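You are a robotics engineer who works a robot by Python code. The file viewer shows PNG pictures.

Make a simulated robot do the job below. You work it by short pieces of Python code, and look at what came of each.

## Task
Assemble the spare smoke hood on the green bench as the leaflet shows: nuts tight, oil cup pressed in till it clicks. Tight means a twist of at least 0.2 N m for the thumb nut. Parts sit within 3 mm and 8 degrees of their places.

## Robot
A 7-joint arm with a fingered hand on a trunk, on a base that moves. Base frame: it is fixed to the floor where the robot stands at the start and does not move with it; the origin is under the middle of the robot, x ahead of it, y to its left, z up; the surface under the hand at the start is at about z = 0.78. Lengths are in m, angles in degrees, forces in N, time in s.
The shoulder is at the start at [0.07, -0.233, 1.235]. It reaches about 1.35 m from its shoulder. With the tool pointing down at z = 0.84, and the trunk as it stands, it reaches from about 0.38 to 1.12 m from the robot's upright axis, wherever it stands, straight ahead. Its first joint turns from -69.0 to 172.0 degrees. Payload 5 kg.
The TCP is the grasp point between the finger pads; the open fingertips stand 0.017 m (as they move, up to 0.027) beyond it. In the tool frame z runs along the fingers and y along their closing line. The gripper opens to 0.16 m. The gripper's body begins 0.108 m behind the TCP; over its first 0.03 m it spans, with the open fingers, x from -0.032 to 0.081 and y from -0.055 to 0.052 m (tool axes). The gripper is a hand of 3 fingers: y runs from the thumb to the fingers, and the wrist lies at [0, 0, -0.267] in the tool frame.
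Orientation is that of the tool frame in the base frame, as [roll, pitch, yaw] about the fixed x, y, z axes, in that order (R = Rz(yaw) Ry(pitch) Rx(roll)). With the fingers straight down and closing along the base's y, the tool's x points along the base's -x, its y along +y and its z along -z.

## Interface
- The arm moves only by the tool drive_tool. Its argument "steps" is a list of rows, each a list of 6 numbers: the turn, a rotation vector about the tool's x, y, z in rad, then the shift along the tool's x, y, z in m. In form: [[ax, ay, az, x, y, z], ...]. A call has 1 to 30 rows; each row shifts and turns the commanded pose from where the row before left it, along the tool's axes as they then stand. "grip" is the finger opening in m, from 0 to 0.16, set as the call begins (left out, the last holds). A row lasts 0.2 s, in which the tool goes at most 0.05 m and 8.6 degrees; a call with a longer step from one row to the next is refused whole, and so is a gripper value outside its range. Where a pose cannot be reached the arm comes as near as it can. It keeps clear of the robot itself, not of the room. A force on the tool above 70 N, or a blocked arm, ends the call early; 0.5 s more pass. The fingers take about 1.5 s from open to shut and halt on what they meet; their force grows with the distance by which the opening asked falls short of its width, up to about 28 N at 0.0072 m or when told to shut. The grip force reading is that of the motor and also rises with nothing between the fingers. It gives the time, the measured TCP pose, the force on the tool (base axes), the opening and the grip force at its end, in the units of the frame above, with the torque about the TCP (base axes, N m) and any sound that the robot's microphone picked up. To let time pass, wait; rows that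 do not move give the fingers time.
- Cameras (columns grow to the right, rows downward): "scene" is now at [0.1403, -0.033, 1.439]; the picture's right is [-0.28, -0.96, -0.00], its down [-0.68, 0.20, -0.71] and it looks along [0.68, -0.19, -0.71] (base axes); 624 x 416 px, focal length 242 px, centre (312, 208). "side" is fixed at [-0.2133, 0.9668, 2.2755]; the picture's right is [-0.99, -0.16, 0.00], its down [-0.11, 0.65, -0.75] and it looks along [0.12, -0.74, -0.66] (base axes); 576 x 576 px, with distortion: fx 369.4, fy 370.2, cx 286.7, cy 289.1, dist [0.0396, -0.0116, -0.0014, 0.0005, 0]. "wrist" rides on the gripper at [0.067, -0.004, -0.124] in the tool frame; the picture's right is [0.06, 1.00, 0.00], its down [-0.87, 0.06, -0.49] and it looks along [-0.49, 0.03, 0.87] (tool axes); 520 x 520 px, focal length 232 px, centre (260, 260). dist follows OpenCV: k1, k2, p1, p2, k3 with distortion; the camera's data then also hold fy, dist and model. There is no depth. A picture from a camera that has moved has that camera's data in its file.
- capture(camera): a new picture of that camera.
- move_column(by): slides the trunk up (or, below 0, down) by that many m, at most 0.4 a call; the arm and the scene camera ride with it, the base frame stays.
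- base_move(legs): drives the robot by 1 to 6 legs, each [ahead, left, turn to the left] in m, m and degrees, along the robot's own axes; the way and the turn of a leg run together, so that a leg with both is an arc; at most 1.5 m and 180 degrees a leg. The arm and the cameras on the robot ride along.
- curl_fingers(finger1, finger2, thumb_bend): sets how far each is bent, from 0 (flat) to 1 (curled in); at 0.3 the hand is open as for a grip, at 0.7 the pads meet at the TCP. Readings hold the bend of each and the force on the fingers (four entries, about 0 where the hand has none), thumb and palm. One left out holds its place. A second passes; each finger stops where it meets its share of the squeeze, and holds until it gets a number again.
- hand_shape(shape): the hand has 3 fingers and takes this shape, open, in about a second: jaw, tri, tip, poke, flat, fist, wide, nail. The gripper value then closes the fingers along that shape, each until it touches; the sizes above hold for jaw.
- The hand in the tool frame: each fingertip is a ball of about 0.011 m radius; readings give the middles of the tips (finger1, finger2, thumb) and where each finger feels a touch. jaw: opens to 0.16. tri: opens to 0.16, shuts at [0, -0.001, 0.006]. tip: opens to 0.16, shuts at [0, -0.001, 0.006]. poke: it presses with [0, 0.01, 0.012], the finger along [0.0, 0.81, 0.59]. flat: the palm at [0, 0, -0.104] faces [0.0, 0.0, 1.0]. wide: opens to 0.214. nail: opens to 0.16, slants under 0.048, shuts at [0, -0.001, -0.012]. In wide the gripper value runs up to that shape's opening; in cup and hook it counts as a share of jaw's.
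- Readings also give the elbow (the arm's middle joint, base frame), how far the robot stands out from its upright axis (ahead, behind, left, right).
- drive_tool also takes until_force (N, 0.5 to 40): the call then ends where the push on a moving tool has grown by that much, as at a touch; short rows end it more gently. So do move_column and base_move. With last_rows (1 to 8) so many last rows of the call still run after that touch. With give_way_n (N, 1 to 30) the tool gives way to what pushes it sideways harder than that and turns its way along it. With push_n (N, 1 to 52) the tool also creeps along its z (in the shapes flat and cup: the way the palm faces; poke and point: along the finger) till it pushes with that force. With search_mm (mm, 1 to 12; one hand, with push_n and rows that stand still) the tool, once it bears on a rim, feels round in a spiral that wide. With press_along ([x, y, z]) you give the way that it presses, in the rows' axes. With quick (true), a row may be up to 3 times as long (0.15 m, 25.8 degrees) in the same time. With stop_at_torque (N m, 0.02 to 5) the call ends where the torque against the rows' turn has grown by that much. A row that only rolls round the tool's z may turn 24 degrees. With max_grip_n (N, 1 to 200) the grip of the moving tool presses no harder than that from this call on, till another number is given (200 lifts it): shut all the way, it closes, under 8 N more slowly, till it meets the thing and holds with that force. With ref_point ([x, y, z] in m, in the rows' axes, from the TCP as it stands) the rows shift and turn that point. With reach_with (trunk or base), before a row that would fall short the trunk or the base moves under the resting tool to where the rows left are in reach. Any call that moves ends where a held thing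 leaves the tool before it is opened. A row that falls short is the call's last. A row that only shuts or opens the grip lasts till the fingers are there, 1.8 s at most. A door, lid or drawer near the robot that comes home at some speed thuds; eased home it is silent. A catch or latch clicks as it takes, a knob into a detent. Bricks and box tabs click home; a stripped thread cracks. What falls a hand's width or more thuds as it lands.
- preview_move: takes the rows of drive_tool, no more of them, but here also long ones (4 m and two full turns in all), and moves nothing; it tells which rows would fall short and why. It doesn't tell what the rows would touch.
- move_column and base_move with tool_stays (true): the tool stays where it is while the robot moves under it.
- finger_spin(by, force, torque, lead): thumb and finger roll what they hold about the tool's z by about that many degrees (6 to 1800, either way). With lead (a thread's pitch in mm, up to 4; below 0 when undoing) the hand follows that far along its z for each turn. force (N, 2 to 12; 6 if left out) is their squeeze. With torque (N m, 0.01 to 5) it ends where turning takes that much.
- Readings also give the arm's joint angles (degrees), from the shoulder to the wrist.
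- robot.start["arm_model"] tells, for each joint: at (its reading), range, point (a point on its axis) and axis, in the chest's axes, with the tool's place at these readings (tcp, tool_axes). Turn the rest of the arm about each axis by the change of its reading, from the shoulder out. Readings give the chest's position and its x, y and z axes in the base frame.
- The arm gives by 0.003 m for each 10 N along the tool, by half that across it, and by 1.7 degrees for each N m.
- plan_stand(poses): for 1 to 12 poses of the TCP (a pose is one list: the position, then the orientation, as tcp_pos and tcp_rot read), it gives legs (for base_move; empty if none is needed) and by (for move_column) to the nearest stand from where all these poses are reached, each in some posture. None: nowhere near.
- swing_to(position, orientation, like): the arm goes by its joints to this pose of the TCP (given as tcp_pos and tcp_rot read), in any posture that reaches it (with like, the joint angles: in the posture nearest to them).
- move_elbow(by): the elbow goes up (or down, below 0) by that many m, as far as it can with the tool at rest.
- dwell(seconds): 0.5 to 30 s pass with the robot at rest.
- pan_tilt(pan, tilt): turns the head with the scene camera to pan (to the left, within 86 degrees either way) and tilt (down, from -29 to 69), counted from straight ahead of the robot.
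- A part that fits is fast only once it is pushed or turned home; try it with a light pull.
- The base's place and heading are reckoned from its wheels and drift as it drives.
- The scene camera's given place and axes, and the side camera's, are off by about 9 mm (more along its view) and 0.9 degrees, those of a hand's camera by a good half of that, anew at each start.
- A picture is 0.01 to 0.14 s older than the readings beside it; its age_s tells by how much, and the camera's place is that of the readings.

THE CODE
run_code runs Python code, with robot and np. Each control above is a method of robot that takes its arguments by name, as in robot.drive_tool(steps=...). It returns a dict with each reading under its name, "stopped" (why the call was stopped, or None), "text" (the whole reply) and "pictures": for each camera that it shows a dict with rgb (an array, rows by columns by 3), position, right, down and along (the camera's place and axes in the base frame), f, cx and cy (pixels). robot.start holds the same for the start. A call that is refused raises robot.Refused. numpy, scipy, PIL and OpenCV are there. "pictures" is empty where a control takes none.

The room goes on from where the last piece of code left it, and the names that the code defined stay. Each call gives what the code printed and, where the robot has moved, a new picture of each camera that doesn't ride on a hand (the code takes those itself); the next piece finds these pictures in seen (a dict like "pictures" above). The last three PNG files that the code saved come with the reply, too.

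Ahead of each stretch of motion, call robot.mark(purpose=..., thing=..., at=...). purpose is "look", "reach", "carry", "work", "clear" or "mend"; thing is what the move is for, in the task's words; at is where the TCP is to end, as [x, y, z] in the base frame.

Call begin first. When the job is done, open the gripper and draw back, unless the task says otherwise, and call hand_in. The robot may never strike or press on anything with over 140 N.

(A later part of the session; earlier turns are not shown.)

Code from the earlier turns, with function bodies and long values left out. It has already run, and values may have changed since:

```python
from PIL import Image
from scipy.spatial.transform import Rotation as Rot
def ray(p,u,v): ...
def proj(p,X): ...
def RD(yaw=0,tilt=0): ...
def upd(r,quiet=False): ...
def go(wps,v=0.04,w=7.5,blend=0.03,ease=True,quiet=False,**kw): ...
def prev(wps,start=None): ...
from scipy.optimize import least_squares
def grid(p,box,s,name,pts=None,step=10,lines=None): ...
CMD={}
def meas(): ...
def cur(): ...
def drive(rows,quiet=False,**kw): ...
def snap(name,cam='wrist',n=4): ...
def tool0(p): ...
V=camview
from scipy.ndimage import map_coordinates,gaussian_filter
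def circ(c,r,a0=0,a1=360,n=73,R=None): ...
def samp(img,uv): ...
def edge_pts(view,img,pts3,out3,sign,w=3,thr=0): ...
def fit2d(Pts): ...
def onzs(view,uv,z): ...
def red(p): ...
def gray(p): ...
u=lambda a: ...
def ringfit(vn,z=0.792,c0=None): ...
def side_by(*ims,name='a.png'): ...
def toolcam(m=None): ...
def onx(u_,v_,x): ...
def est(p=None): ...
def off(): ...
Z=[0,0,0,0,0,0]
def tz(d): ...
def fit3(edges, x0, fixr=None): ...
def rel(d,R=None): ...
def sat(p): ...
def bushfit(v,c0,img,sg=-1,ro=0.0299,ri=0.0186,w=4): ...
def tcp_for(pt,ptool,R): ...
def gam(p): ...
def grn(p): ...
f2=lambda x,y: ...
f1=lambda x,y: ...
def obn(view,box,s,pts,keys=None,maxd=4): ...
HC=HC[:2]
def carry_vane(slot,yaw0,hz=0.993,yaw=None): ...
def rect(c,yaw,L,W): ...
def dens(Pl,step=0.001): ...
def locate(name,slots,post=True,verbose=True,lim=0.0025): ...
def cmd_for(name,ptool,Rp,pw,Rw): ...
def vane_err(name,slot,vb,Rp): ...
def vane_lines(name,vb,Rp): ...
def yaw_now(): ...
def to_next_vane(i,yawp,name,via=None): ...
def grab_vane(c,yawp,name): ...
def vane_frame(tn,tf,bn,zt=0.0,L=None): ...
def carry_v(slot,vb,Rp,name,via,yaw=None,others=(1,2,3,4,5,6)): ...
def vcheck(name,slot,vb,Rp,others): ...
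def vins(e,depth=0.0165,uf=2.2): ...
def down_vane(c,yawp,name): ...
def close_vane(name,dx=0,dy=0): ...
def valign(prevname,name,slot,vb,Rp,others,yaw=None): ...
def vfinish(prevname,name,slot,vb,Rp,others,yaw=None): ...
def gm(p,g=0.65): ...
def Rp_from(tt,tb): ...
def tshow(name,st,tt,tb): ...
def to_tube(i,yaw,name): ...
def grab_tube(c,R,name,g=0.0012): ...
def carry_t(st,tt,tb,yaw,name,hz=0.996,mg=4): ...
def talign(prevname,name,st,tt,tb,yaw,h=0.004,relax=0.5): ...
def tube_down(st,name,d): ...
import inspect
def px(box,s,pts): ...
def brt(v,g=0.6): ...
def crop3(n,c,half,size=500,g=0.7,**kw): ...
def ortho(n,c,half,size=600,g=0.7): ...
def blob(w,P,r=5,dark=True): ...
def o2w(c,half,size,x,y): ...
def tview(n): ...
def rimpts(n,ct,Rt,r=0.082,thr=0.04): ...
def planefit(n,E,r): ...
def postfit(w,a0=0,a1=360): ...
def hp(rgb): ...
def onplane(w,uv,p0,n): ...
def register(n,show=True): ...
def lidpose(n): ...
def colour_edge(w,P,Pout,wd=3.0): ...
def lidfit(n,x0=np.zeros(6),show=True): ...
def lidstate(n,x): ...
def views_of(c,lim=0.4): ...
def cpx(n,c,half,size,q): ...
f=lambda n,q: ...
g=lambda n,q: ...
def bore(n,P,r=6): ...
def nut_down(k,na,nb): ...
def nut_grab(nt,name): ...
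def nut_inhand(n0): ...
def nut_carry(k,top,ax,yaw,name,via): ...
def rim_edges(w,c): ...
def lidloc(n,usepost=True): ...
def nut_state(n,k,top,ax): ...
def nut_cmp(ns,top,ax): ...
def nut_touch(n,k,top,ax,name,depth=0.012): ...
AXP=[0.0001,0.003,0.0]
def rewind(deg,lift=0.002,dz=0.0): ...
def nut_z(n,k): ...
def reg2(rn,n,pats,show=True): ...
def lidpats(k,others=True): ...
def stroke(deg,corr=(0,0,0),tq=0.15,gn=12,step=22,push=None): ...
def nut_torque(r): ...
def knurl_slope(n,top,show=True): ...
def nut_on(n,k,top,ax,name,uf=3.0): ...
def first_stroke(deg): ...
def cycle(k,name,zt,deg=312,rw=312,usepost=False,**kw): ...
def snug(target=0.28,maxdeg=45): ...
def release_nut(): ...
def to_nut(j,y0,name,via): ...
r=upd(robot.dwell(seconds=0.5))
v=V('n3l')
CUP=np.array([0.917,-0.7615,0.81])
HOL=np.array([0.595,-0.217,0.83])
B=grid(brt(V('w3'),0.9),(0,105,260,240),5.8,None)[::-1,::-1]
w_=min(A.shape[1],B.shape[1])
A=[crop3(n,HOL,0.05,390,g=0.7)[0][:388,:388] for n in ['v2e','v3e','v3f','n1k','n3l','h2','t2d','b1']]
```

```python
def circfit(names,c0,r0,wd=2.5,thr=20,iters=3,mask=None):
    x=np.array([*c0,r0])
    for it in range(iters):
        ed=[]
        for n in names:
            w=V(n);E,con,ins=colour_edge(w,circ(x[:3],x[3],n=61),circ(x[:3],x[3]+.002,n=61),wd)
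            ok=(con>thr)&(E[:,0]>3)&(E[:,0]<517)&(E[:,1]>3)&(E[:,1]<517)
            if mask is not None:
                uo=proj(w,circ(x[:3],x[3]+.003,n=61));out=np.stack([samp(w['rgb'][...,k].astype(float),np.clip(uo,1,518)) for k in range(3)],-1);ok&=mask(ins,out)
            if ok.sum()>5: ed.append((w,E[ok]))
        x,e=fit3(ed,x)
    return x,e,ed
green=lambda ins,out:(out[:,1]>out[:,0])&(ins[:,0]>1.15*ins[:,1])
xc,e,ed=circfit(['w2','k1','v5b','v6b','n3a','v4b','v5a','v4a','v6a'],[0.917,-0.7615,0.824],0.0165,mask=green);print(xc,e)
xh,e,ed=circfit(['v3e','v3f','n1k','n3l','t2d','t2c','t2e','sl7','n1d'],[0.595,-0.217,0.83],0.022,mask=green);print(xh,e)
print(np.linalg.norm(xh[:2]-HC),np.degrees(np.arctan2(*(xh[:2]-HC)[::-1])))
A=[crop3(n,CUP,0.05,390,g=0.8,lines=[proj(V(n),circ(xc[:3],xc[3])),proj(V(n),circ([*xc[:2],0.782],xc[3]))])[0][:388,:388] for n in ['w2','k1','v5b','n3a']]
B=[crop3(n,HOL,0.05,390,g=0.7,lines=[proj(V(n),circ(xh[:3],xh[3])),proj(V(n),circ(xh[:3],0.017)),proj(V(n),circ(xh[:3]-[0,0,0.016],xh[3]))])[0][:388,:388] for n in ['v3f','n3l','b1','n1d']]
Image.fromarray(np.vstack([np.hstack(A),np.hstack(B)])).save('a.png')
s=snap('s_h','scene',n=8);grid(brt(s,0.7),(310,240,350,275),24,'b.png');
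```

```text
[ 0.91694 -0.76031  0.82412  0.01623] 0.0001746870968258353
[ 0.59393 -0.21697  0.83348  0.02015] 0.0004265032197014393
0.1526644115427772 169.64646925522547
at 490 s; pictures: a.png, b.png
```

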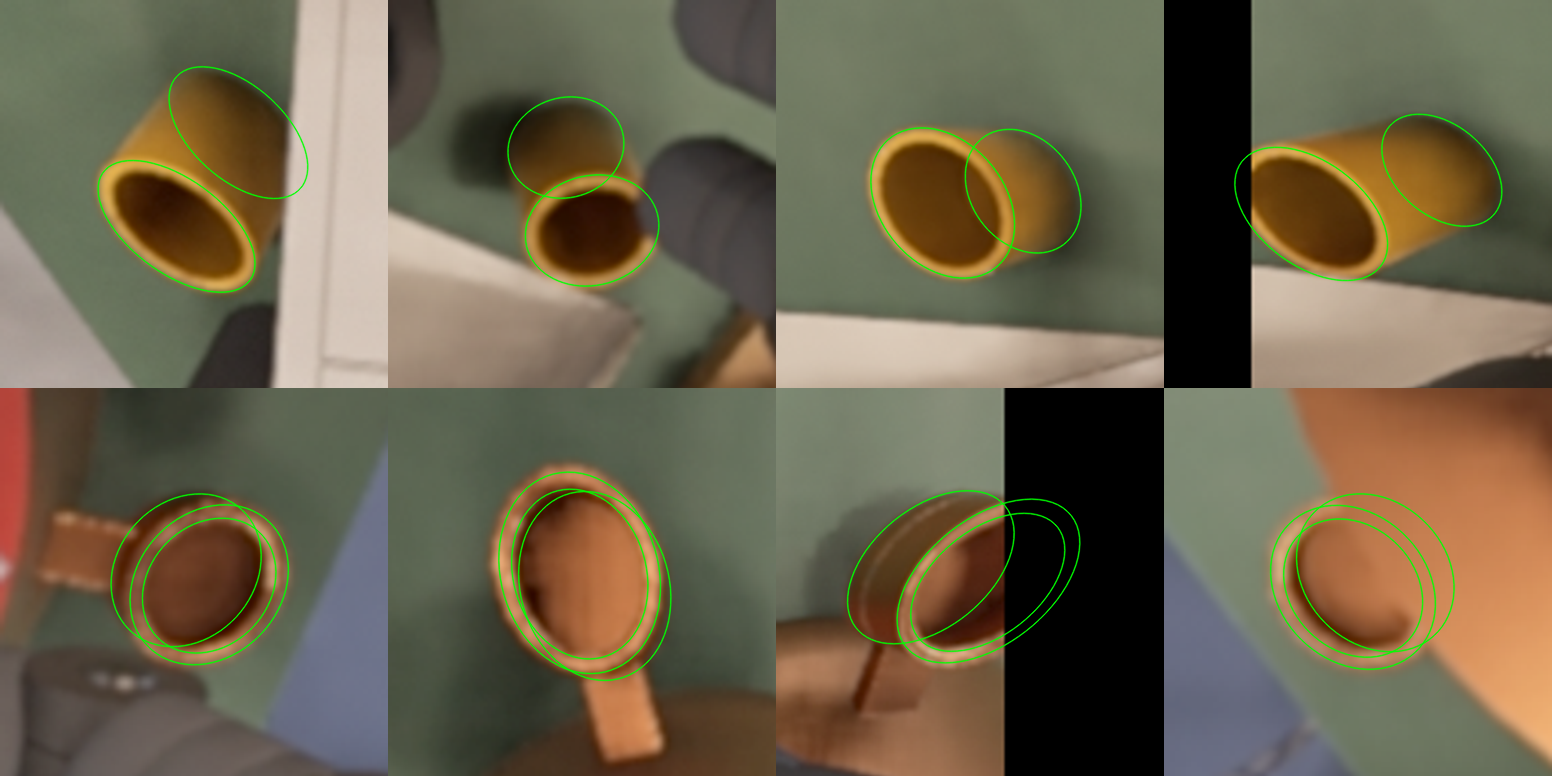

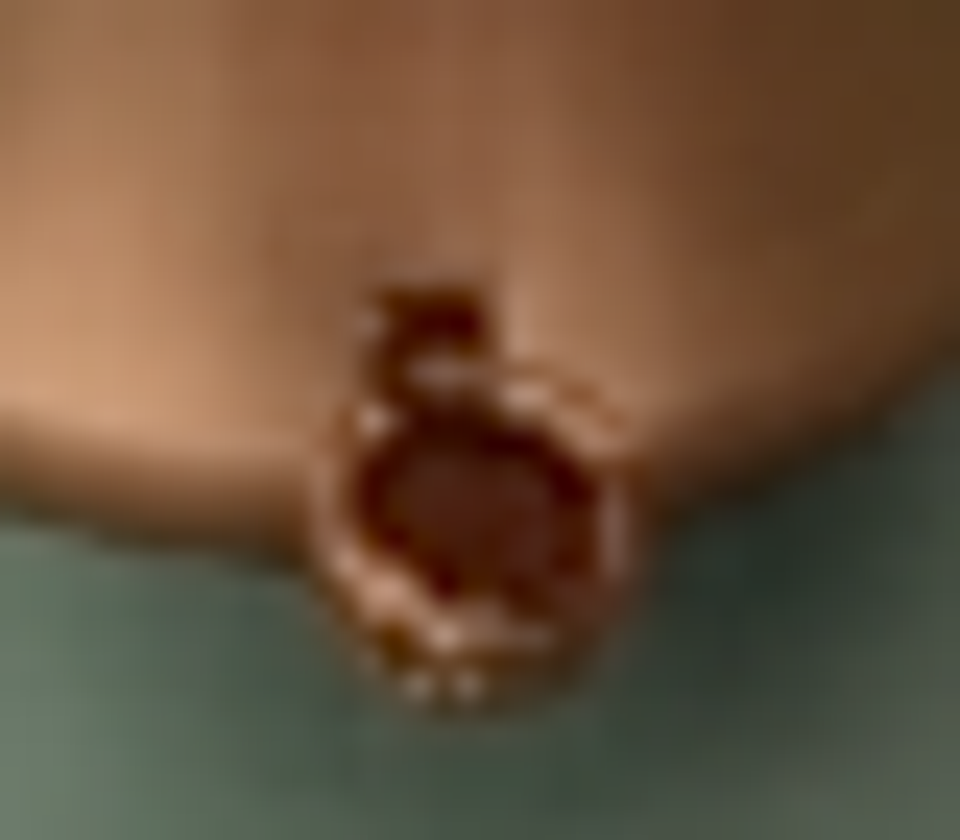

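```python
CUP=np.array([0.9169,-0.7603,0.824]);HOL=np.array([0.594,-0.217,0.8325])
RC=RD(78,7);print(RC[:,2])
PC=np.array([0,0.002,-0.002])     # cup's top centre in the tool frame at the grasp
gp=CUP-RC@PC;hv=gp-RC[:,2]*0.05
release_nut();c=cur()[0]
robot.mark(purpose='reach',thing='oil cup',at=gp.round(4).tolist())
wps=[(c+[0,0,0.036],RD(-22)),((0.76,-0.42,1.04),RD(20,2)),((0.84,-0.72,0.99),RD(66,6)),((0.905,-0.776,0.925),RC),(hv,RC)]
go(wps,v=0.044,w=8.3,blend=0.03,grip=0.048)
p=snap('c1');v=V('c1');print(v['tool'][0],p['tips'])
grid(brt(v,0.8),(110,110,410,410),3.4,'a.png',lines=[proj(v,circ(CUP,0.016))]);
```

```text
[ 0.02534  0.11921 -0.99255]
t 496.6 stop None pos [0.9168, -0.7709, 0.8749] rot [-180.0, 6.8, -102.2] F [-0.6, -0.2, 0.2] T [-0.02, -0.03, 0.03] w 0.0469 ff 0.0 J [112.1, 55.2, -134.4, 61.9, -70.0, 29.1, -71.4]
    joints allow a turn about the tool's z of : [250.0, -100.0]
   meas-cmd mm [-0.8 -4.5  3.3] [-0.2   0.04 -0.2 ]
[ 0.91746 -0.77039  0.8743 ] [[ 0.0154  0.0331  0.006 ]
 [-0.014   0.0346  0.0065]
 [-0.0009 -0.0362  0.005 ]]
at 497 s; pictures: scene, side, a.png
```

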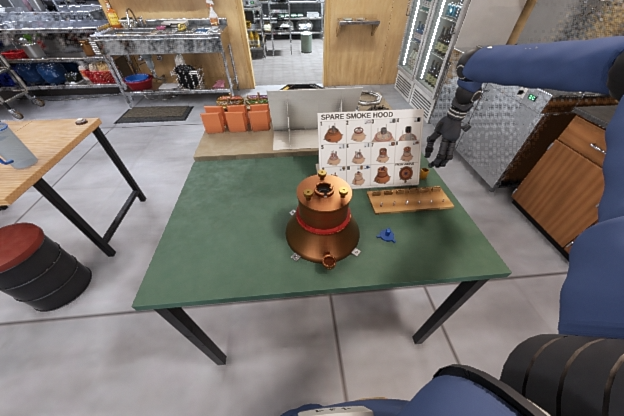

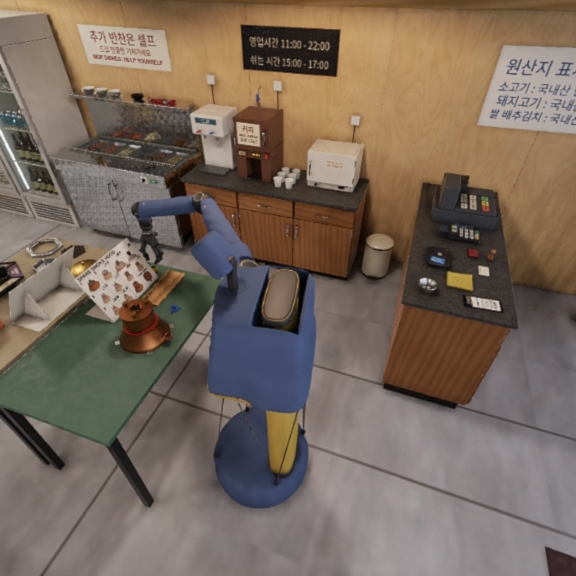

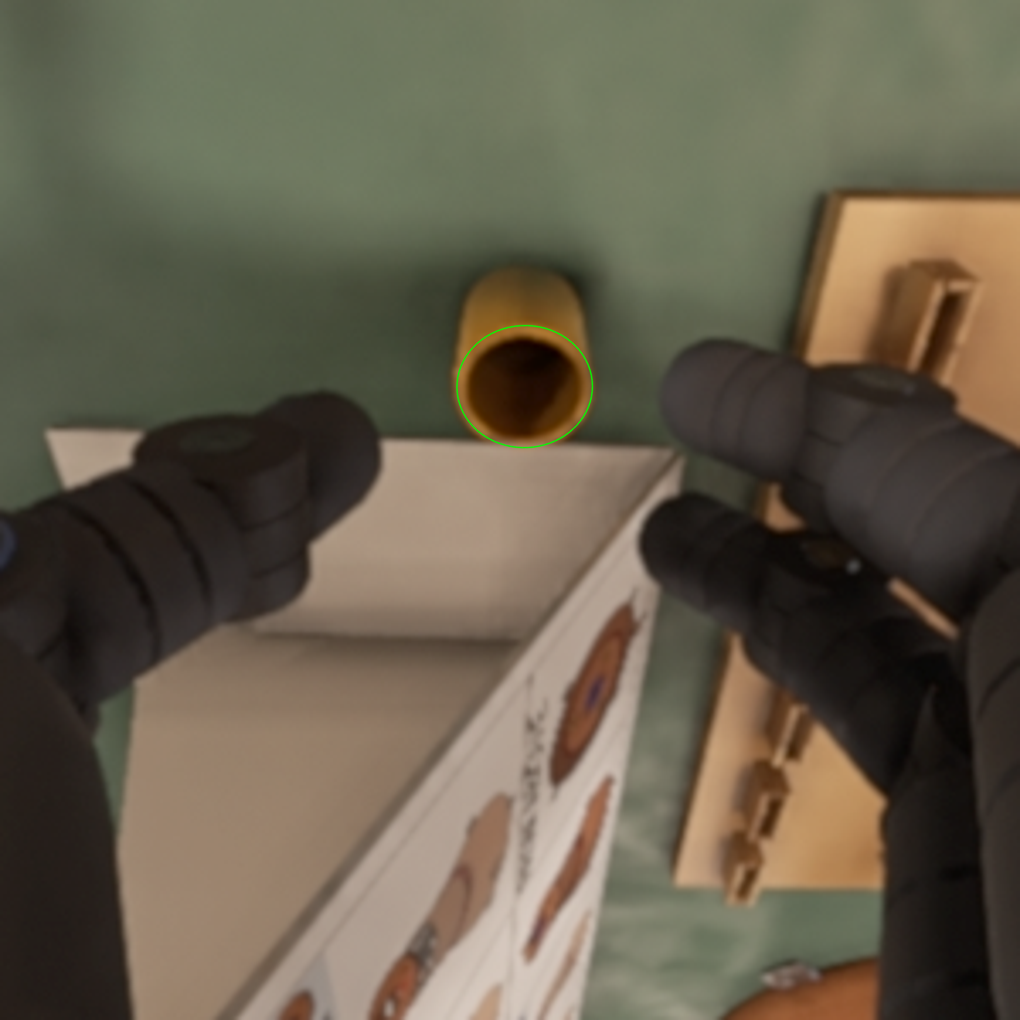

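```python
def cupfit(n,c0):
    w=V(n);a=w['rgb'].astype(float);img=gaussian_filter(a[...,0]+a[...,1],0.6);c=np.array(c0,float)
    for it in range(3):
        E=edge_pts(w,img,circ(c,0.013,n=61),circ(c,0.016,n=61),1,w=3,thr=8);x,e=fit2d(onzs(w,E,c[2]));c[:2]=x[:2]
    return c,x[2],e
cN_,rr,e=cupfit('c1',CUP);print(cN_,rr,e)
o=V('c1')['tool'][0]-cur()[0]
gp=cN_-RC@PC-o*0.5
go([(gp-RC[:,2]*0.02,RC),(gp,RC)],v=0.016,blend=0.008,grip=0.042)
p=snap('c2');v=V('c2');t,R=v['tool'];c2_,rr,e=cupfit('c2',cN_);ntc=(c2_-t)@R;print(c2_,rr,'in tool',ntc*1000,p['tips'])
grid(brt(v,0.7),(180,150,340,310),6,'a.png',lines=[proj(v,circ(c2_,0.016))]);
```

```text
[ 0.91702 -0.76001  0.824  ] 0.013518077756431532 6.362943250580455e-05
t 498.2 stop None pos [0.916, -0.7613, 0.8215] rot [-179.9, 6.9, -102.2] F [0.5, -0.1, 0.2] T [-0.01, 0.0, 0.01] w 0.041 ff 0.0 J [105.7, 56.4, -128.6, 62.3, -68.3, 25.3, -70.7]
    joints allow a turn about the tool's z of : [250.0, -110.0]
   meas-cmd mm [-3.1 -3.1  0.8] [-0.12 -0.08 -0.21]
[ 0.91738 -0.75948  0.824  ] 0.013901959171731622 in tool [-2.20302 -0.57322 -2.1885 ] [[ 0.0158  0.0322  0.0077]
 [-0.0156  0.0317  0.0073]
 [-0.0005 -0.0325  0.0052]]
at 498 s; pictures: scene, side, a.png
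```

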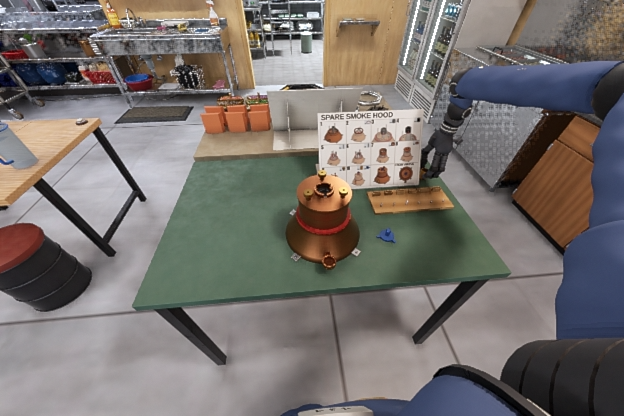

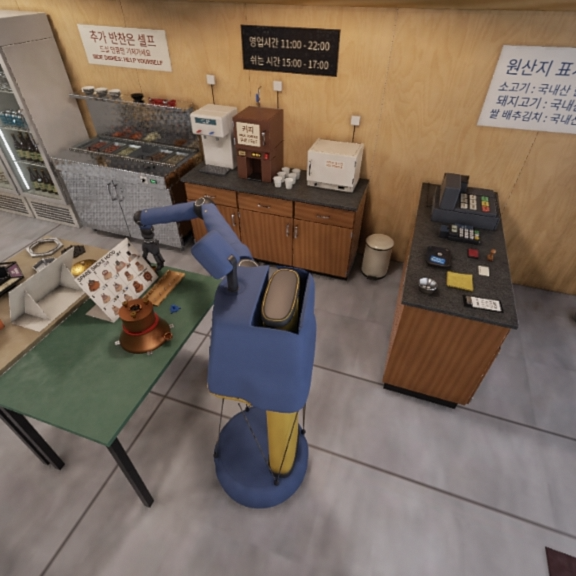

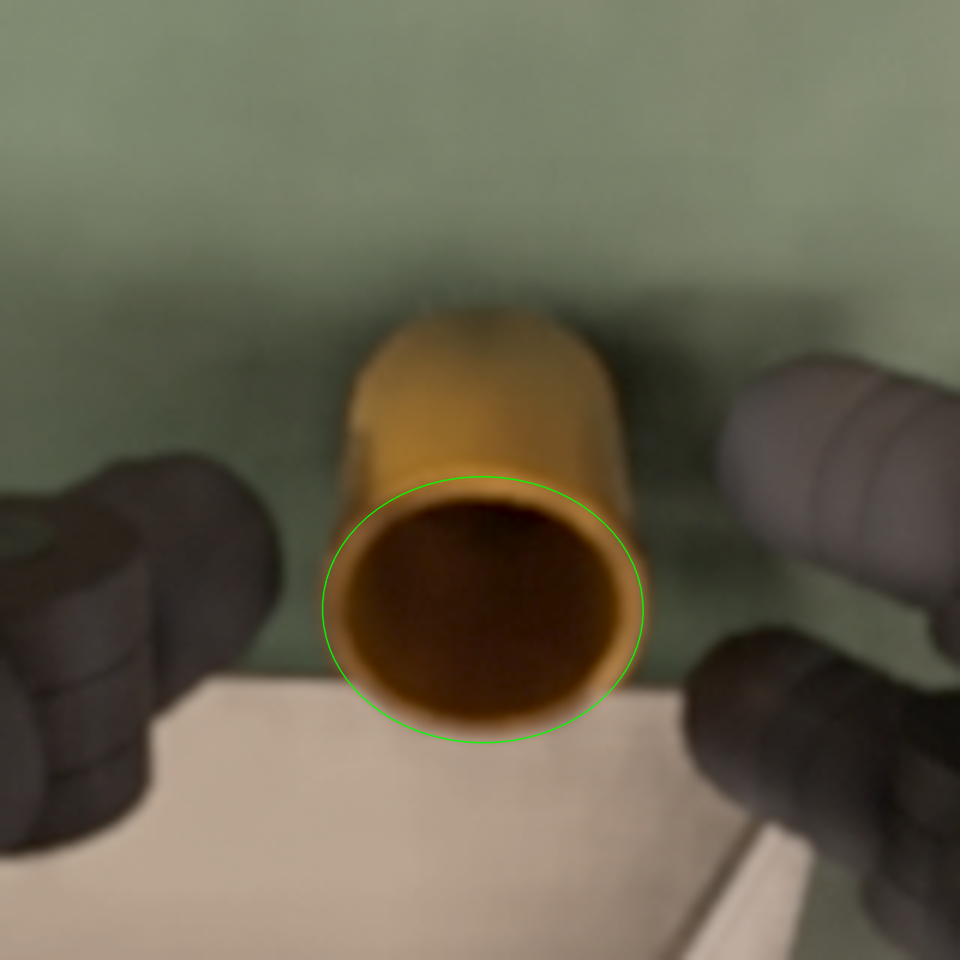

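```python
r=drive([[0,0,0,-0.001,-0.003,0],Z,Z,Z,Z],grip=0.014,max_grip_n=13)
if r['finger_force']<8: r=drive([Z,Z,Z])
print(r['fingertips'],r['finger forces'],r.get('touch'))
snap('c3',n=6)
if r['grip_width']>0.02 and r['finger_force']>7:
    robot.mark(purpose='carry',thing='oil cup',at=[HOL[0],HOL[1],0.872])
    r=go([rel(-RC[:,2]*0.04)],v=0.018)
    print(r['fingertips'],r['finger forces'],r.get('touch'))
snap('c4',n=6)
v=V('c3');t,R=v['tool'];c3_,rr,e=cupfit('c3',t+R@np.array([-0.001,0.002,-0.002]));c3_,rr,e=cupfit('c3',[*c3_[:2],0.824]);topc=(c3_-t)@R;axc=R.T@np.array([0,0,-1.]);print(topc,axc,rr)
def cup_cmp(ns,topc,axc):
    A=[]
    for n in ns:
        tv=tview(n);Ra=Rot.align_vectors([axc],[[0,0,1]])[0].as_matrix()
        L=[proj(tv,circ(topc,0.0137,R=Ra)),proj(tv,circ(topc+axc*0.0425,0.016,-90,90,R=Ra))]
        A.append(grid(brt(tv,0.6),(228,190,308,280),6.4,None,lines=L))
    side_by(*A)
cup_cmp(['c2','c3','c4'],topc,axc)
```

```text
t 499.3 stop None pos [0.9193, -0.7614, 0.8202] rot [-179.9, 6.9, -102.2] F [0.2, 0.0, -0.8] T [0.04, 0.02, 0.02] w 0.0225 ff 13.1 J [105.4, 56.0, -128.6, 61.5, -68.3, 25.7, -70.8]
    mean force : [-0.17, -0.08, 0.4]
    touch : [[0.0111, 0.0145, 0.0066], [-0.0095, 0.0139, 0.0053], [0.0009, -0.0125, 0.0035]]
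    joints allow a turn about the tool's z of : [250.0, -110.0]
   meas-cmd mm [-3.  -3.5 -0.6] [-0.12 -0.08 -0.21]
[[0.0152, 0.0219, 0.0059], [-0.0151, 0.021, 0.0056], [-0.0001, -0.0214, 0.0044]] [5.7, 5.3, 0.1, 0.0, 11.3, 0.0] [[0.0111, 0.0145, 0.0066], [-0.0095, 0.0139, 0.0053], [0.0009, -0.0125, 0.0035]]
t 500.4 stop None pos [0.9179, -0.7646, 0.8615] rot [-179.8, 6.9, -102.2] F [-0.2, 0.4, -0.6] T [0.0, -0.03, 0.04] w 0.023 ff 12.4 J [108.7, 56.3, -128.6, 61.6, -71.8, 25.9, -72.3]
    touch : [[0.0108, 0.0144, 0.0074], [-0.0105, 0.0138, 0.0059], [0.0006, -0.0127, 0.0038]]
    joints allow a turn about the tool's z of : [250.0, -100.0]
   meas-cmd mm [-3.3 -2.   1. ] [-0.14 -0.17 -0.22]
[[0.0152, 0.0219, 0.0059], [-0.0151, 0.0201, 0.0055], [-0.0001, -0.0214, 0.0044]] [5.6, 5.2, 0.0, 0.1, 11.5, 0.1] [[0.0108, 0.0144, 0.0074], [-0.0105, 0.0138, 0.0059], [0.0006, -0.0127, 0.0038]]
[-0.00132  0.003   -0.00331] [0.11962 0.00134 0.99282] 0.013901908228297425
at 500 s; pictures: scene, side, a.png
```

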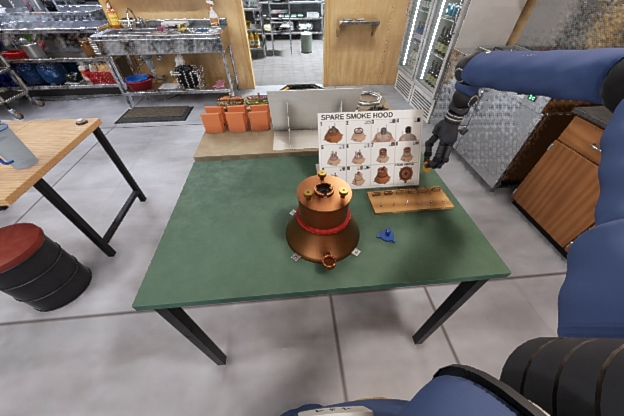

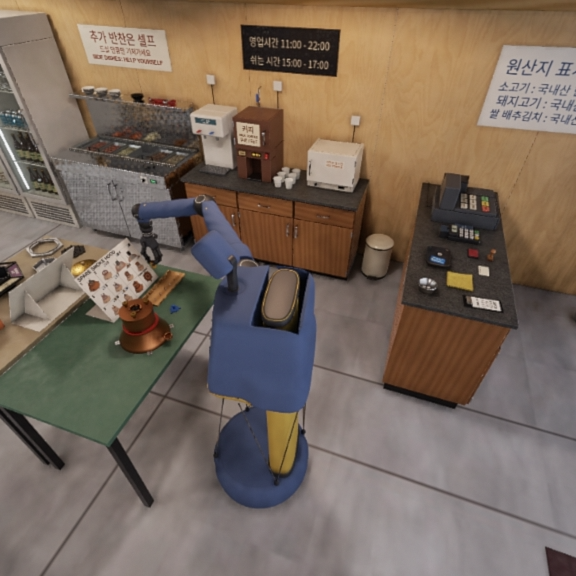

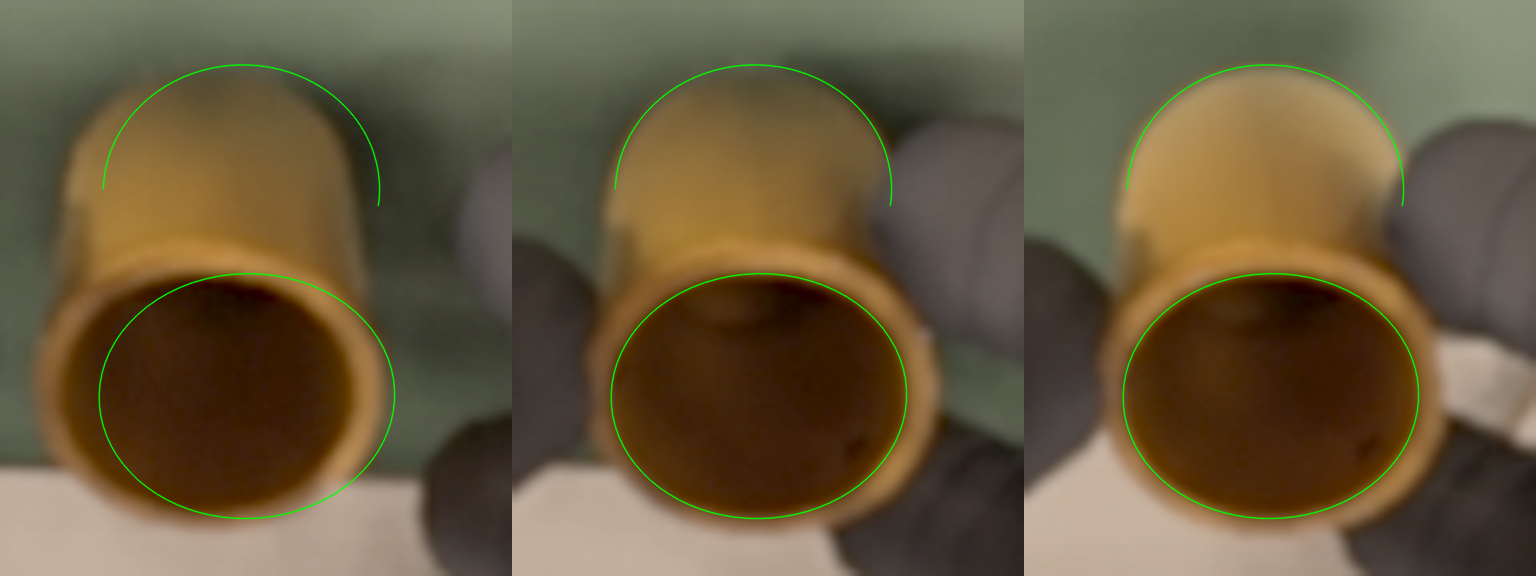

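```python
RH=RD(-10.35,6.9)
botc=topc+axc*0.0425
tg=HOL+[0,0,0.016]-RH@botc;print(tg,RH@axc)
wps=[((0.86,-0.75,0.905),RD(72,7)),((0.635,-0.44,0.925),RD(15,7)),((0.588,-0.27,0.915),RD(-8,7)),(tg+[0,0,0.008],RH),(tg,RH)]
pr=prev(wps)
if 'short' not in pr['text'] or 'no row' in pr['text'] or 'none' in pr['text'].lower():
    r=go(wps,v=0.042,w=8,blend=0.035)
    p=snap('c5',n=6);v=V('c5');print(v['tool'][0],r.get('touch'))
    grid(brt(v,0.7),(140,110,400,370),4,'a.png',lines=[proj(v,circ(HOL,0.0205)),proj(v,circ(HOL,0.0165))]);
```

```text
[ 0.59253 -0.21984  0.88756] [ 0.00075  0.00123 -1.     ]
would fall short: row 3 (row 3: joint 3, 4 at its end (1 is at the shoulder); short by 0.021 m and 3.0 degrees; another posture of the arm reaches the last pose; with reach_with the robot looks for a place from which the rows are in reach)
fingertips at the last pose, as now bent (base frame): [[0.584, -0.195, 0.878], [0.613, -0.203, 0.882], [0.59, -0.241, 0.882]]
at 500 s; pictures: scene, side
```

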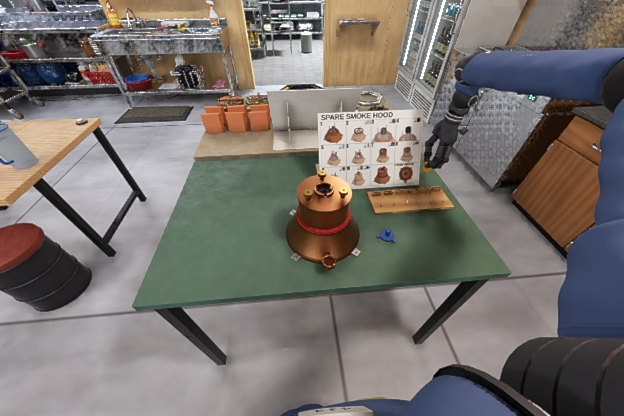

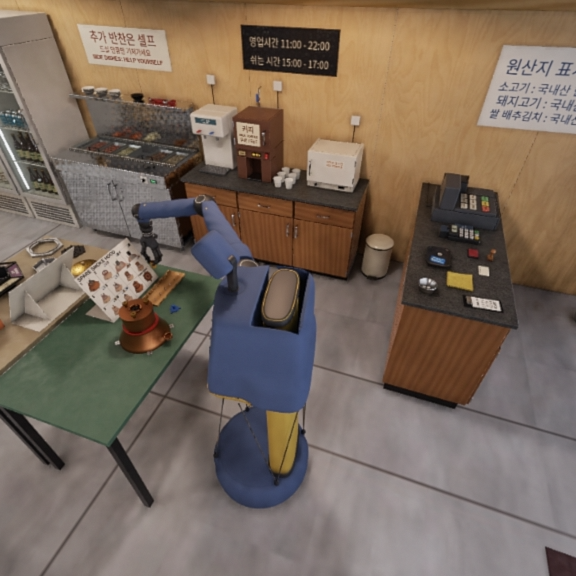

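```python
am=robot.start['arm_model']
print(am if not isinstance(am,dict) else {k:(v if k!='joints' else [(j['at'],j['range']) for j in v]) for k,v in am.items()})
def tryp(yaw,mid):
    Rh=RD(yaw,6.9);tg=HOL+[0,0,0.016]-Rh@botc
    w=[((0.86,-0.75,0.905),RD(72,7))]+mid+[(tg+[0,0,0.004],Rh),(tg,Rh),(tg-[0,0,0.035],Rh)]
    print('--',yaw);return prev(w)
tryp(-10.35,[((0.66,-0.44,0.90),RD(15,7)),((0.60,-0.29,0.892),RD(-8,7))])
tryp(20,[((0.66,-0.44,0.90),RD(35,7)),((0.60,-0.29,0.892),RD(20,7))])
tg=HOL+[0,0,0.016]-RH@botc
print(robot.plan_stand(poses=[[*tg,*Rot.from_matrix(RH).as_euler('xyz',degrees=True)],[*(tg+[0,0,0.05]),*Rot.from_matrix(RH).as_euler('xyz',degrees=True)]])['text'])
```

```text
{'at': [-5.12, 124.51, 8.84, 116.4, -75.36, 31.24, 34.81], 'range': [[-66.0, 170.0], [-23.0, 147.0], [-147.0, 147.0], [2.0, 144.0], [-84.0, 84.0], [-115.0, 115.0], [-172.0, 172.0]], 'point': [[0.067, -0.1384, 0.0015], [0.067, -0.2263, 0.002], [0.0753, -0.3646, 0.0978], [0.1322, -0.684, 0.3231], [0.5195, -0.5223, 0.2508], [0.5477, -0.5632, 0.1707], [0.5479, -0.5637, 0.1157]], 'axis': [[0.0, -1.0, 0.0056], [-0.9962, 0.0005, 0.0869], [0.0492, -0.8208, 0.5691], [-0.0824, 0.5645, 0.8213], [0.4866, -0.6964, 0.5274], [0.8207, 0.5714, -0.0027], [0.0036, -0.01, -0.9999]], 'slides': [False, False, False, False, False, False, False], 'tcp': [0.5486, -0.5659, -0.096], 'tool_axes': [[-1.0, -0.0007, -0.0036], [-0.0007, 0.9999, -0.01], [0.0036, -0.01, -0.9999]]}
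-- -10.35
every row is in reach
fingertips at the last pose, as now bent (base frame): [[0.584, -0.196, 0.843], [0.613, -0.203, 0.847], [0.59, -0.242, 0.847]]
-- 20
every row is in reach
fingertips at the last pose, as now bent (base frame): [[0.575, -0.204, 0.843], [0.603, -0.196, 0.847], [0.603, -0.241, 0.847]]
legs: []
by: 0.1
at 500 s; pictures: scene, side
```

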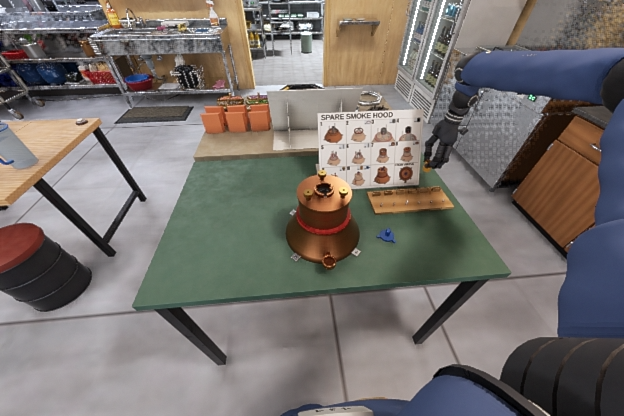

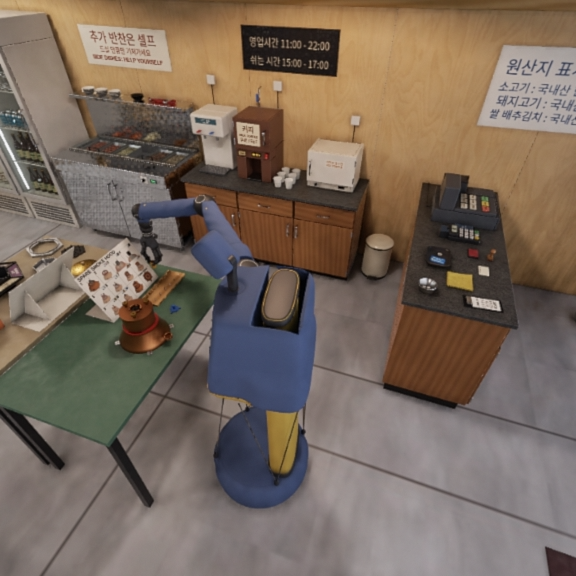

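```python
m0=meas()[0];r=upd(robot.move_column(by=0.12));dm=meas()[0]-m0;print(dm,r.get('touch'),r['chest position'])
CMD['p']=CMD['p']+np.array([0,0,0.12])
wps=[((0.86,-0.745,0.975),RD(72,7)),((0.64,-0.44,0.94),RD(15,7)),((0.59,-0.275,0.912),RD(-8,7)),(tg+[0,0,0.008],RH),(tg,RH)]
pr=prev(wps)
if 'every row' in pr['text']:
    r=go(wps,v=0.042,w=8,blend=0.035)
    p=snap('c5',n=6);v=V('c5');print(v['tool'][0],r.get('touch'))
    grid(brt(v,0.7),(140,110,400,370),4,'a.png',lines=[proj(v,circ(HOL,0.0205)),proj(v,circ(HOL,0.0165))]);
```

```text
t 502.5 stop None pos [0.9184, -0.7645, 0.9799] rot [-179.9, 6.9, -102.2] F [-0.2, 0.0, 0.3] T [-0.04, -0.01, 0.01] w 0.023 ff 12.6 J [109.4, 56.1, -129.8, 62.0, -71.3, 26.5, -71.8]
    touch : [[0.0105, 0.0148, 0.0069], [-0.0098, 0.0141, 0.0057], [0.0007, -0.0125, 0.004]]
[0.0005 0.0001 0.1184] [[0.0105, 0.0148, 0.0069], [-0.0098, 0.0141, 0.0057], [0.0007, -0.0125, 0.004]] [0.0963, -0.04, 1.3504]
every row is in reach
fingertips at the last pose, as now bent (base frame): [[0.584, -0.195, 0.879], [0.612, -0.203, 0.883], [0.59, -0.241, 0.883]]
t 506.5 stop None pos [0.5962, -0.2193, 0.8858] rot [-179.8, 6.9, 168.9] F [-0.3, -0.3, 0.1] T [0.01, -0.02, 0.0] w 0.0213 ff 12.6 J [98.6, 39.1, -120.1, 138.3, -70.5, -20.2, 106.6]
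    touch : [[0.0111, 0.0163, 0.0071], [-0.0105, 0.0151, 0.0052], [0.0007, -0.0135, 0.0044]]
    joints allow a turn about the tool's z of : [60.0, -280.0]
   meas-cmd mm [ 3.7  0.5 -1.8] [-0.2   0.04 -0.77]
[ 0.59588 -0.21882  0.88566] [[0.0111, 0.0163, 0.0071], [-0.0105, 0.0151, 0.0052], [0.0007, -0.0135, 0.0044]]
at 506 s; pictures: scene, side, a.png
```

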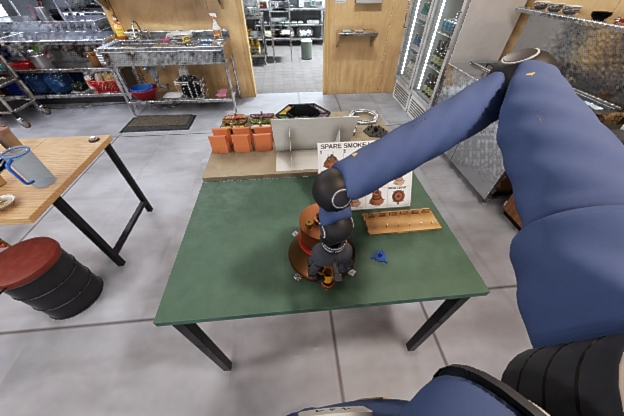

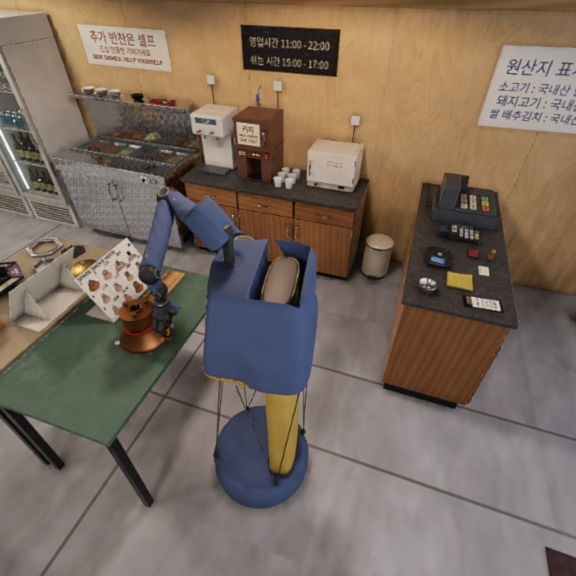

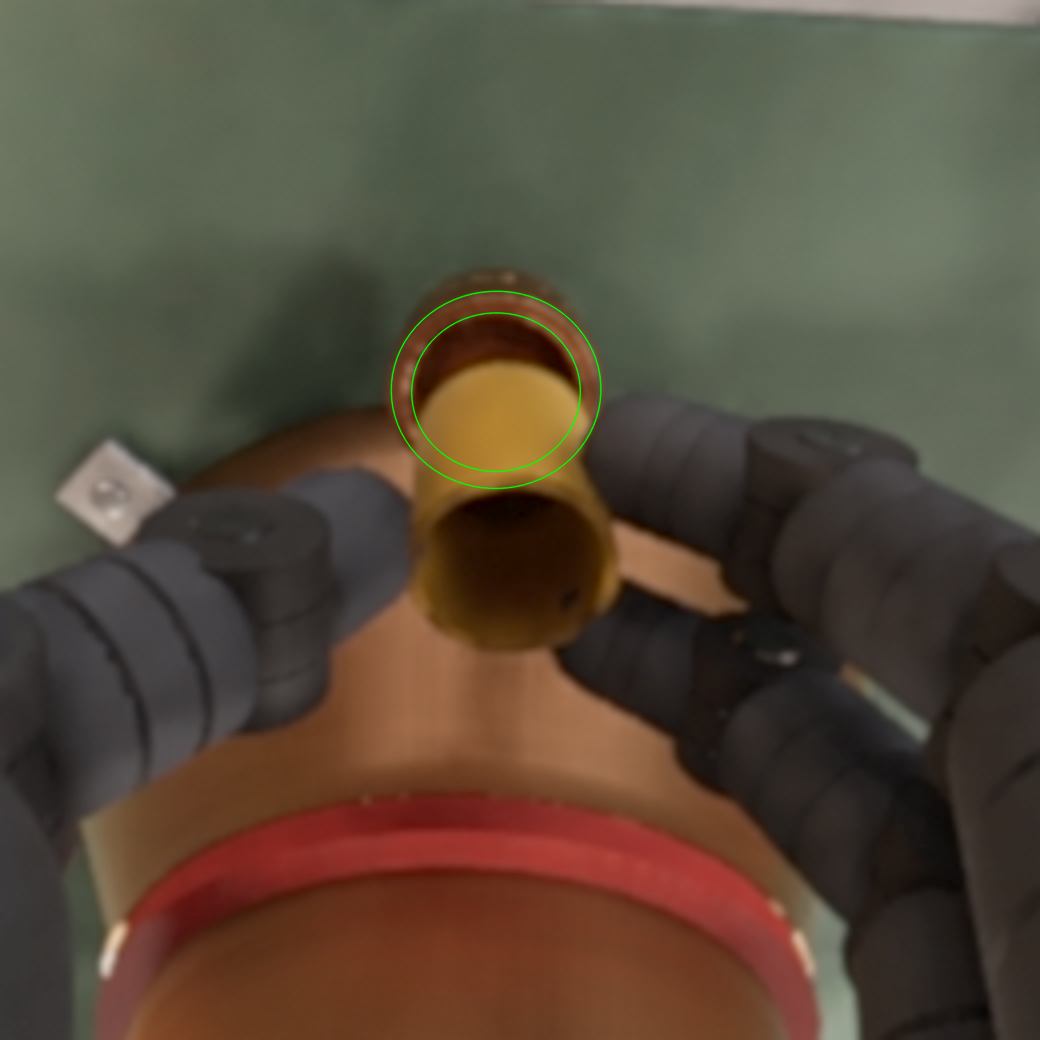

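```python
def cup_pose(n,top0,ax0,show=True):
    tv=tview(n);a=tv['rgb'].astype(float);img=gaussian_filter(np.log(a[...,0]+a[...,1]+20),0.6);top=top0.copy();ax=ax0.copy()
    for it in range(3):
        Ra=Rot.align_vectors([ax],[[0,0,1]])[0].as_matrix();bot=top+ax*0.0425
        Et=edge_pts(tv,img,circ(top,0.0137,n=61,R=Ra),circ(top,0.016,n=61,R=Ra),1,w=3,thr=0.05)
        Eb,con,ins=colour_edge(tv,circ(bot,0.0162,-72,66,41,R=Ra),circ(bot,0.018,-72,66,41,R=Ra),2.2);Eb=Eb[con>25]
        o=tv['position'];Dt=np.array([ray(tv,*q)[1] for q in Et]);Db=np.array([ray(tv,*q)[1] for q in Eb])
        def f(x):
            t_=np.array([x[0],x[1],top0[2]+x[4]]);a_=np.array([x[2],x[3],1.]);a_/=np.linalg.norm(a_);b_=t_+a_*0.0425
            hit=lambda D,c:o+D*(((c-o)@a_)/(D@a_))[:,None]
            return np.r_[np.linalg.norm(hit(Dt,t_)-t_,axis=1)-x[5],np.linalg.norm(hit(Db,b_)-b_,axis=1)-0.0162,x[4]*0.5]
        s=least_squares(f,[top[0],top[1],ax[0]/ax[2],ax[1]/ax[2],0,0.0137],loss='soft_l1',f_scale=0.0002,x_scale=[1e-3,1e-3,.02,.02,1e-3,1e-3])
        x=s.x;top=np.array([x[0],x[1],top0[2]+x[4]]);ax=np.array([x[2],x[3],1.]);ax/=np.linalg.norm(ax)
    if show: print(n,'top',top*1000,'ax',ax,'r',x[5],'res',np.median(abs(s.fun)),len(Eb))
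    return top,ax
t4,a4=cup_pose('c4',topc,axc);t5,a5=cup_pose('c5',topc,axc)
def holfit(n):
    w=V(n);a=w['rgb'].astype(float);img=gaussian_filter(a[...,0],0.6);c=HOL.copy()
    for it in range(3):
        Ei=edge_pts(w,img,circ(c,0.0168,105,235,41),circ(c,0.02,105,235,41),1,w=2.5,thr=3)
        Eo,con,ins=colour_edge(w,circ(c,0.0207,60,100,15),circ(c,0.023,60,100,15),2.2);Eo2,con2,ins=colour_edge(w,circ(c,0.0207,235,275,15),circ(c,0.023,235,275,15),2.2)
        Eo=np.vstack([Eo[con>20],Eo2[con2>20]])
        Pi=onzs(w,Ei,c[2])[:,:2];Po=onzs(w,Eo,c[2])[:,:2]
        s=least_squares(lambda x:np.r_[np.linalg.norm(Pi-x[:2],axis=1)-x[2],np.linalg.norm(Po-x[:2],axis=1)-x[3]],[*c[:2],0.0168,0.0207],loss='soft_l1',f_scale=0.0002);c[:2]=s.x[:2]
    print('holder',s.x,np.median(abs(s.fun)));return c,np.vstack([Ei,Eo])
hc,E=holfit('c5');v=V('c5');t,R=v['tool'];b=t+R@(t5+a5*0.0425);print('bottom-holder',(b-hc)*1000,'axis',R@a5)
Ra=Rot.align_vectors([a5],[[0,0,1]])[0].as_matrix();tv=tview('c5')
grid(brt(v,0.6),(228,170,308,280),9,'a.png',pts=E,lines=[proj(tv,circ(t5,0.0137,R=Ra)),proj(tv,circ(t5+a5*0.0425,0.0162,-90,90,R=Ra)),proj(v,circ(hc,0.0168))]);
```

```text
c4 top [-1.68288  3.17284 -2.48043] ax [0.09849 0.00272 0.99513] r 0.013491073132308991 res 8.425980228345294e-05 41
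c5 top [-0.85233  3.81296 -4.82896] ax [ 0.08867 -0.01156  0.99599] r 0.013628040947463482 res 8.131244585458507e-05 41
holder [ 0.59424 -0.21729  0.01612  0.02044] 0.00010712401200183366
bottom-holder [ 3.8117   1.29176 15.56388] axis [ 0.02762 -0.02071 -0.9994 ]
at 506 s; pictures: a.png
```

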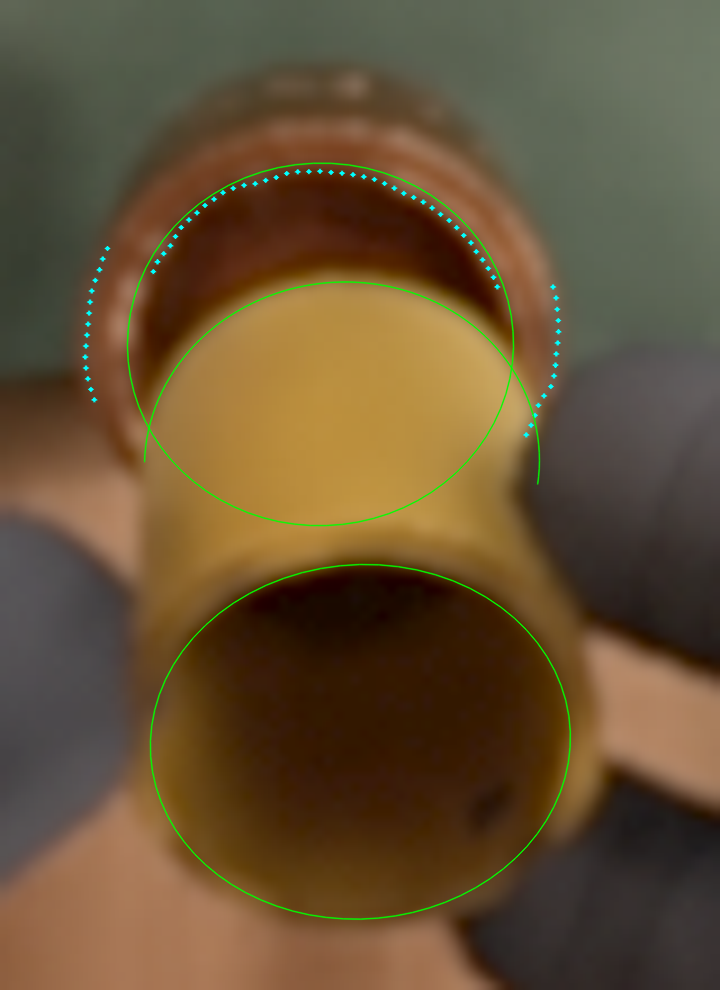

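```python
exec(inspect.getsource(cup_pose).replace('x[4]*0.5','x[4]*50'))
t4,a4=cup_pose('c4',topc,axc);t5,a5=cup_pose('c5',topc,axc)
v=V('c5');t,R=v['tool'];bt=t5+a5*0.0425;b=t+R@bt;print((b-hc)*1000,R@a5)
Rw=Rot.align_vectors([[0,0,-1.]],[R@a5])[0].as_matrix()@R
pc,Rc=cmd_for('c5',bt,np.eye(3),hc+[0,0,0.004],Rw)
o=t-cur()[0];pc=pc+o*0.3*np.array([1,1,0]);print(pc-cur()[0],o)
r=go([(pc,Rc)],v=0.005,w=2,ease=False)
snap('c6',n=6);t6,a6=cup_pose('c6',t5,a5)
v=V('c6');t,R=v['tool'];tv=tview('c6');b=t+R@(t6+a6*0.0425)
def holfit2(n):
    w=V(n);c=hc.copy()
    for it in range(3):
        Es=[]
        for a0,a1 in[(65,100),(238,268)]:
            Eo,con,ins=colour_edge(w,circ(c,0.0205,a0,a1,15),circ(c,0.023,a0,a1,15),2.2);Es.append(Eo[con>20])
        Eb,con,ins=colour_edge(w,circ(c-[0,0,DH],0.0205,130,210,31),circ(c-[0,0,DH],0.023,130,210,31),2.2);Eb=Eb[con>12]
        Po=onzs(w,np.vstack(Es),c[2])[:,:2];Pb=onzs(w,Eb,c[2]-DH)[:,:2]
        s=least_squares(lambda x:np.r_[np.linalg.norm(Po-x[:2],axis=1)-0.02044,np.linalg.norm(Pb-x[:2],axis=1)-0.02044],c[:2],loss='soft_l1',f_scale=0.0002);c[:2]=s.x[:2]
    return c,np.vstack(Es+[Eb])
DH=0.017
h5,_=holfit2('c5');h6,E=holfit2('c6');h6c=hc+(h6-h5);print(h5,h6,'bottom-holder',(b-h6c)*1000,R@a6)
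Ra=Rot.align_vectors([a6],[[0,0,1]])[0].as_matrix()
grid(brt(v,0.6),(228,170,308,280),9,'a.png',pts=E,lines=[proj(tv,circ(t6,0.0137,R=Ra)),proj(tv,circ(t6+a6*0.0425,0.0162,-90,90,R=Ra)),proj(v,circ(h6c,0.0168))]);
```

```text
c4 top [-1.24728  3.11987 -3.30904] ax [0.09216 0.0032  0.99574] r 0.013369190283617674 res 7.646569717483648e-05 41
c5 top [-1.59692  3.9218  -3.30913] ax [ 0.09892 -0.01268  0.99501] r 0.013818487291992657 res 6.532496596300952e-05 41
[ 4.29698  1.25395 14.13304] [ 0.01731 -0.01983 -0.99965]
[-0.00262 -0.00172 -0.01016] [ 0.00335  0.00101 -0.0019 ]
t 507.9 stop None pos [0.5916, -0.222, 0.8748] rot [179.1, 6.0, 169.3] F [-0.6, 0.0, -0.6] T [0.0, -0.02, -0.03] w 0.0213 ff 12.9 J [97.2, 40.7, -120.2, 137.8, -69.1, -20.9, 103.7]
    touch : [[0.0111, 0.0154, 0.0071], [-0.0103, 0.0145, 0.0058], [0.0015, -0.0134, 0.0051]]
    joints allow a turn about the tool's z of : [70.0, -270.0]
   meas-cmd mm [ 1.7 -0.4 -2.6] [-0.09 -0.27 -0.25]
c6 top [-1.95315  3.75504 -3.30919] ax [ 0.10238 -0.01167  0.99468] r 0.014128328896329102 res 0.00012548116202391185 41
[ 0.59461 -0.2172   0.8325 ] [ 0.59445 -0.2174   0.8325 ] bottom-holder [-0.6488  -0.65889  3.87747] [ 0.00364  0.00385 -0.99999]
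at 508 s; pictures: scene, side, a.png
```

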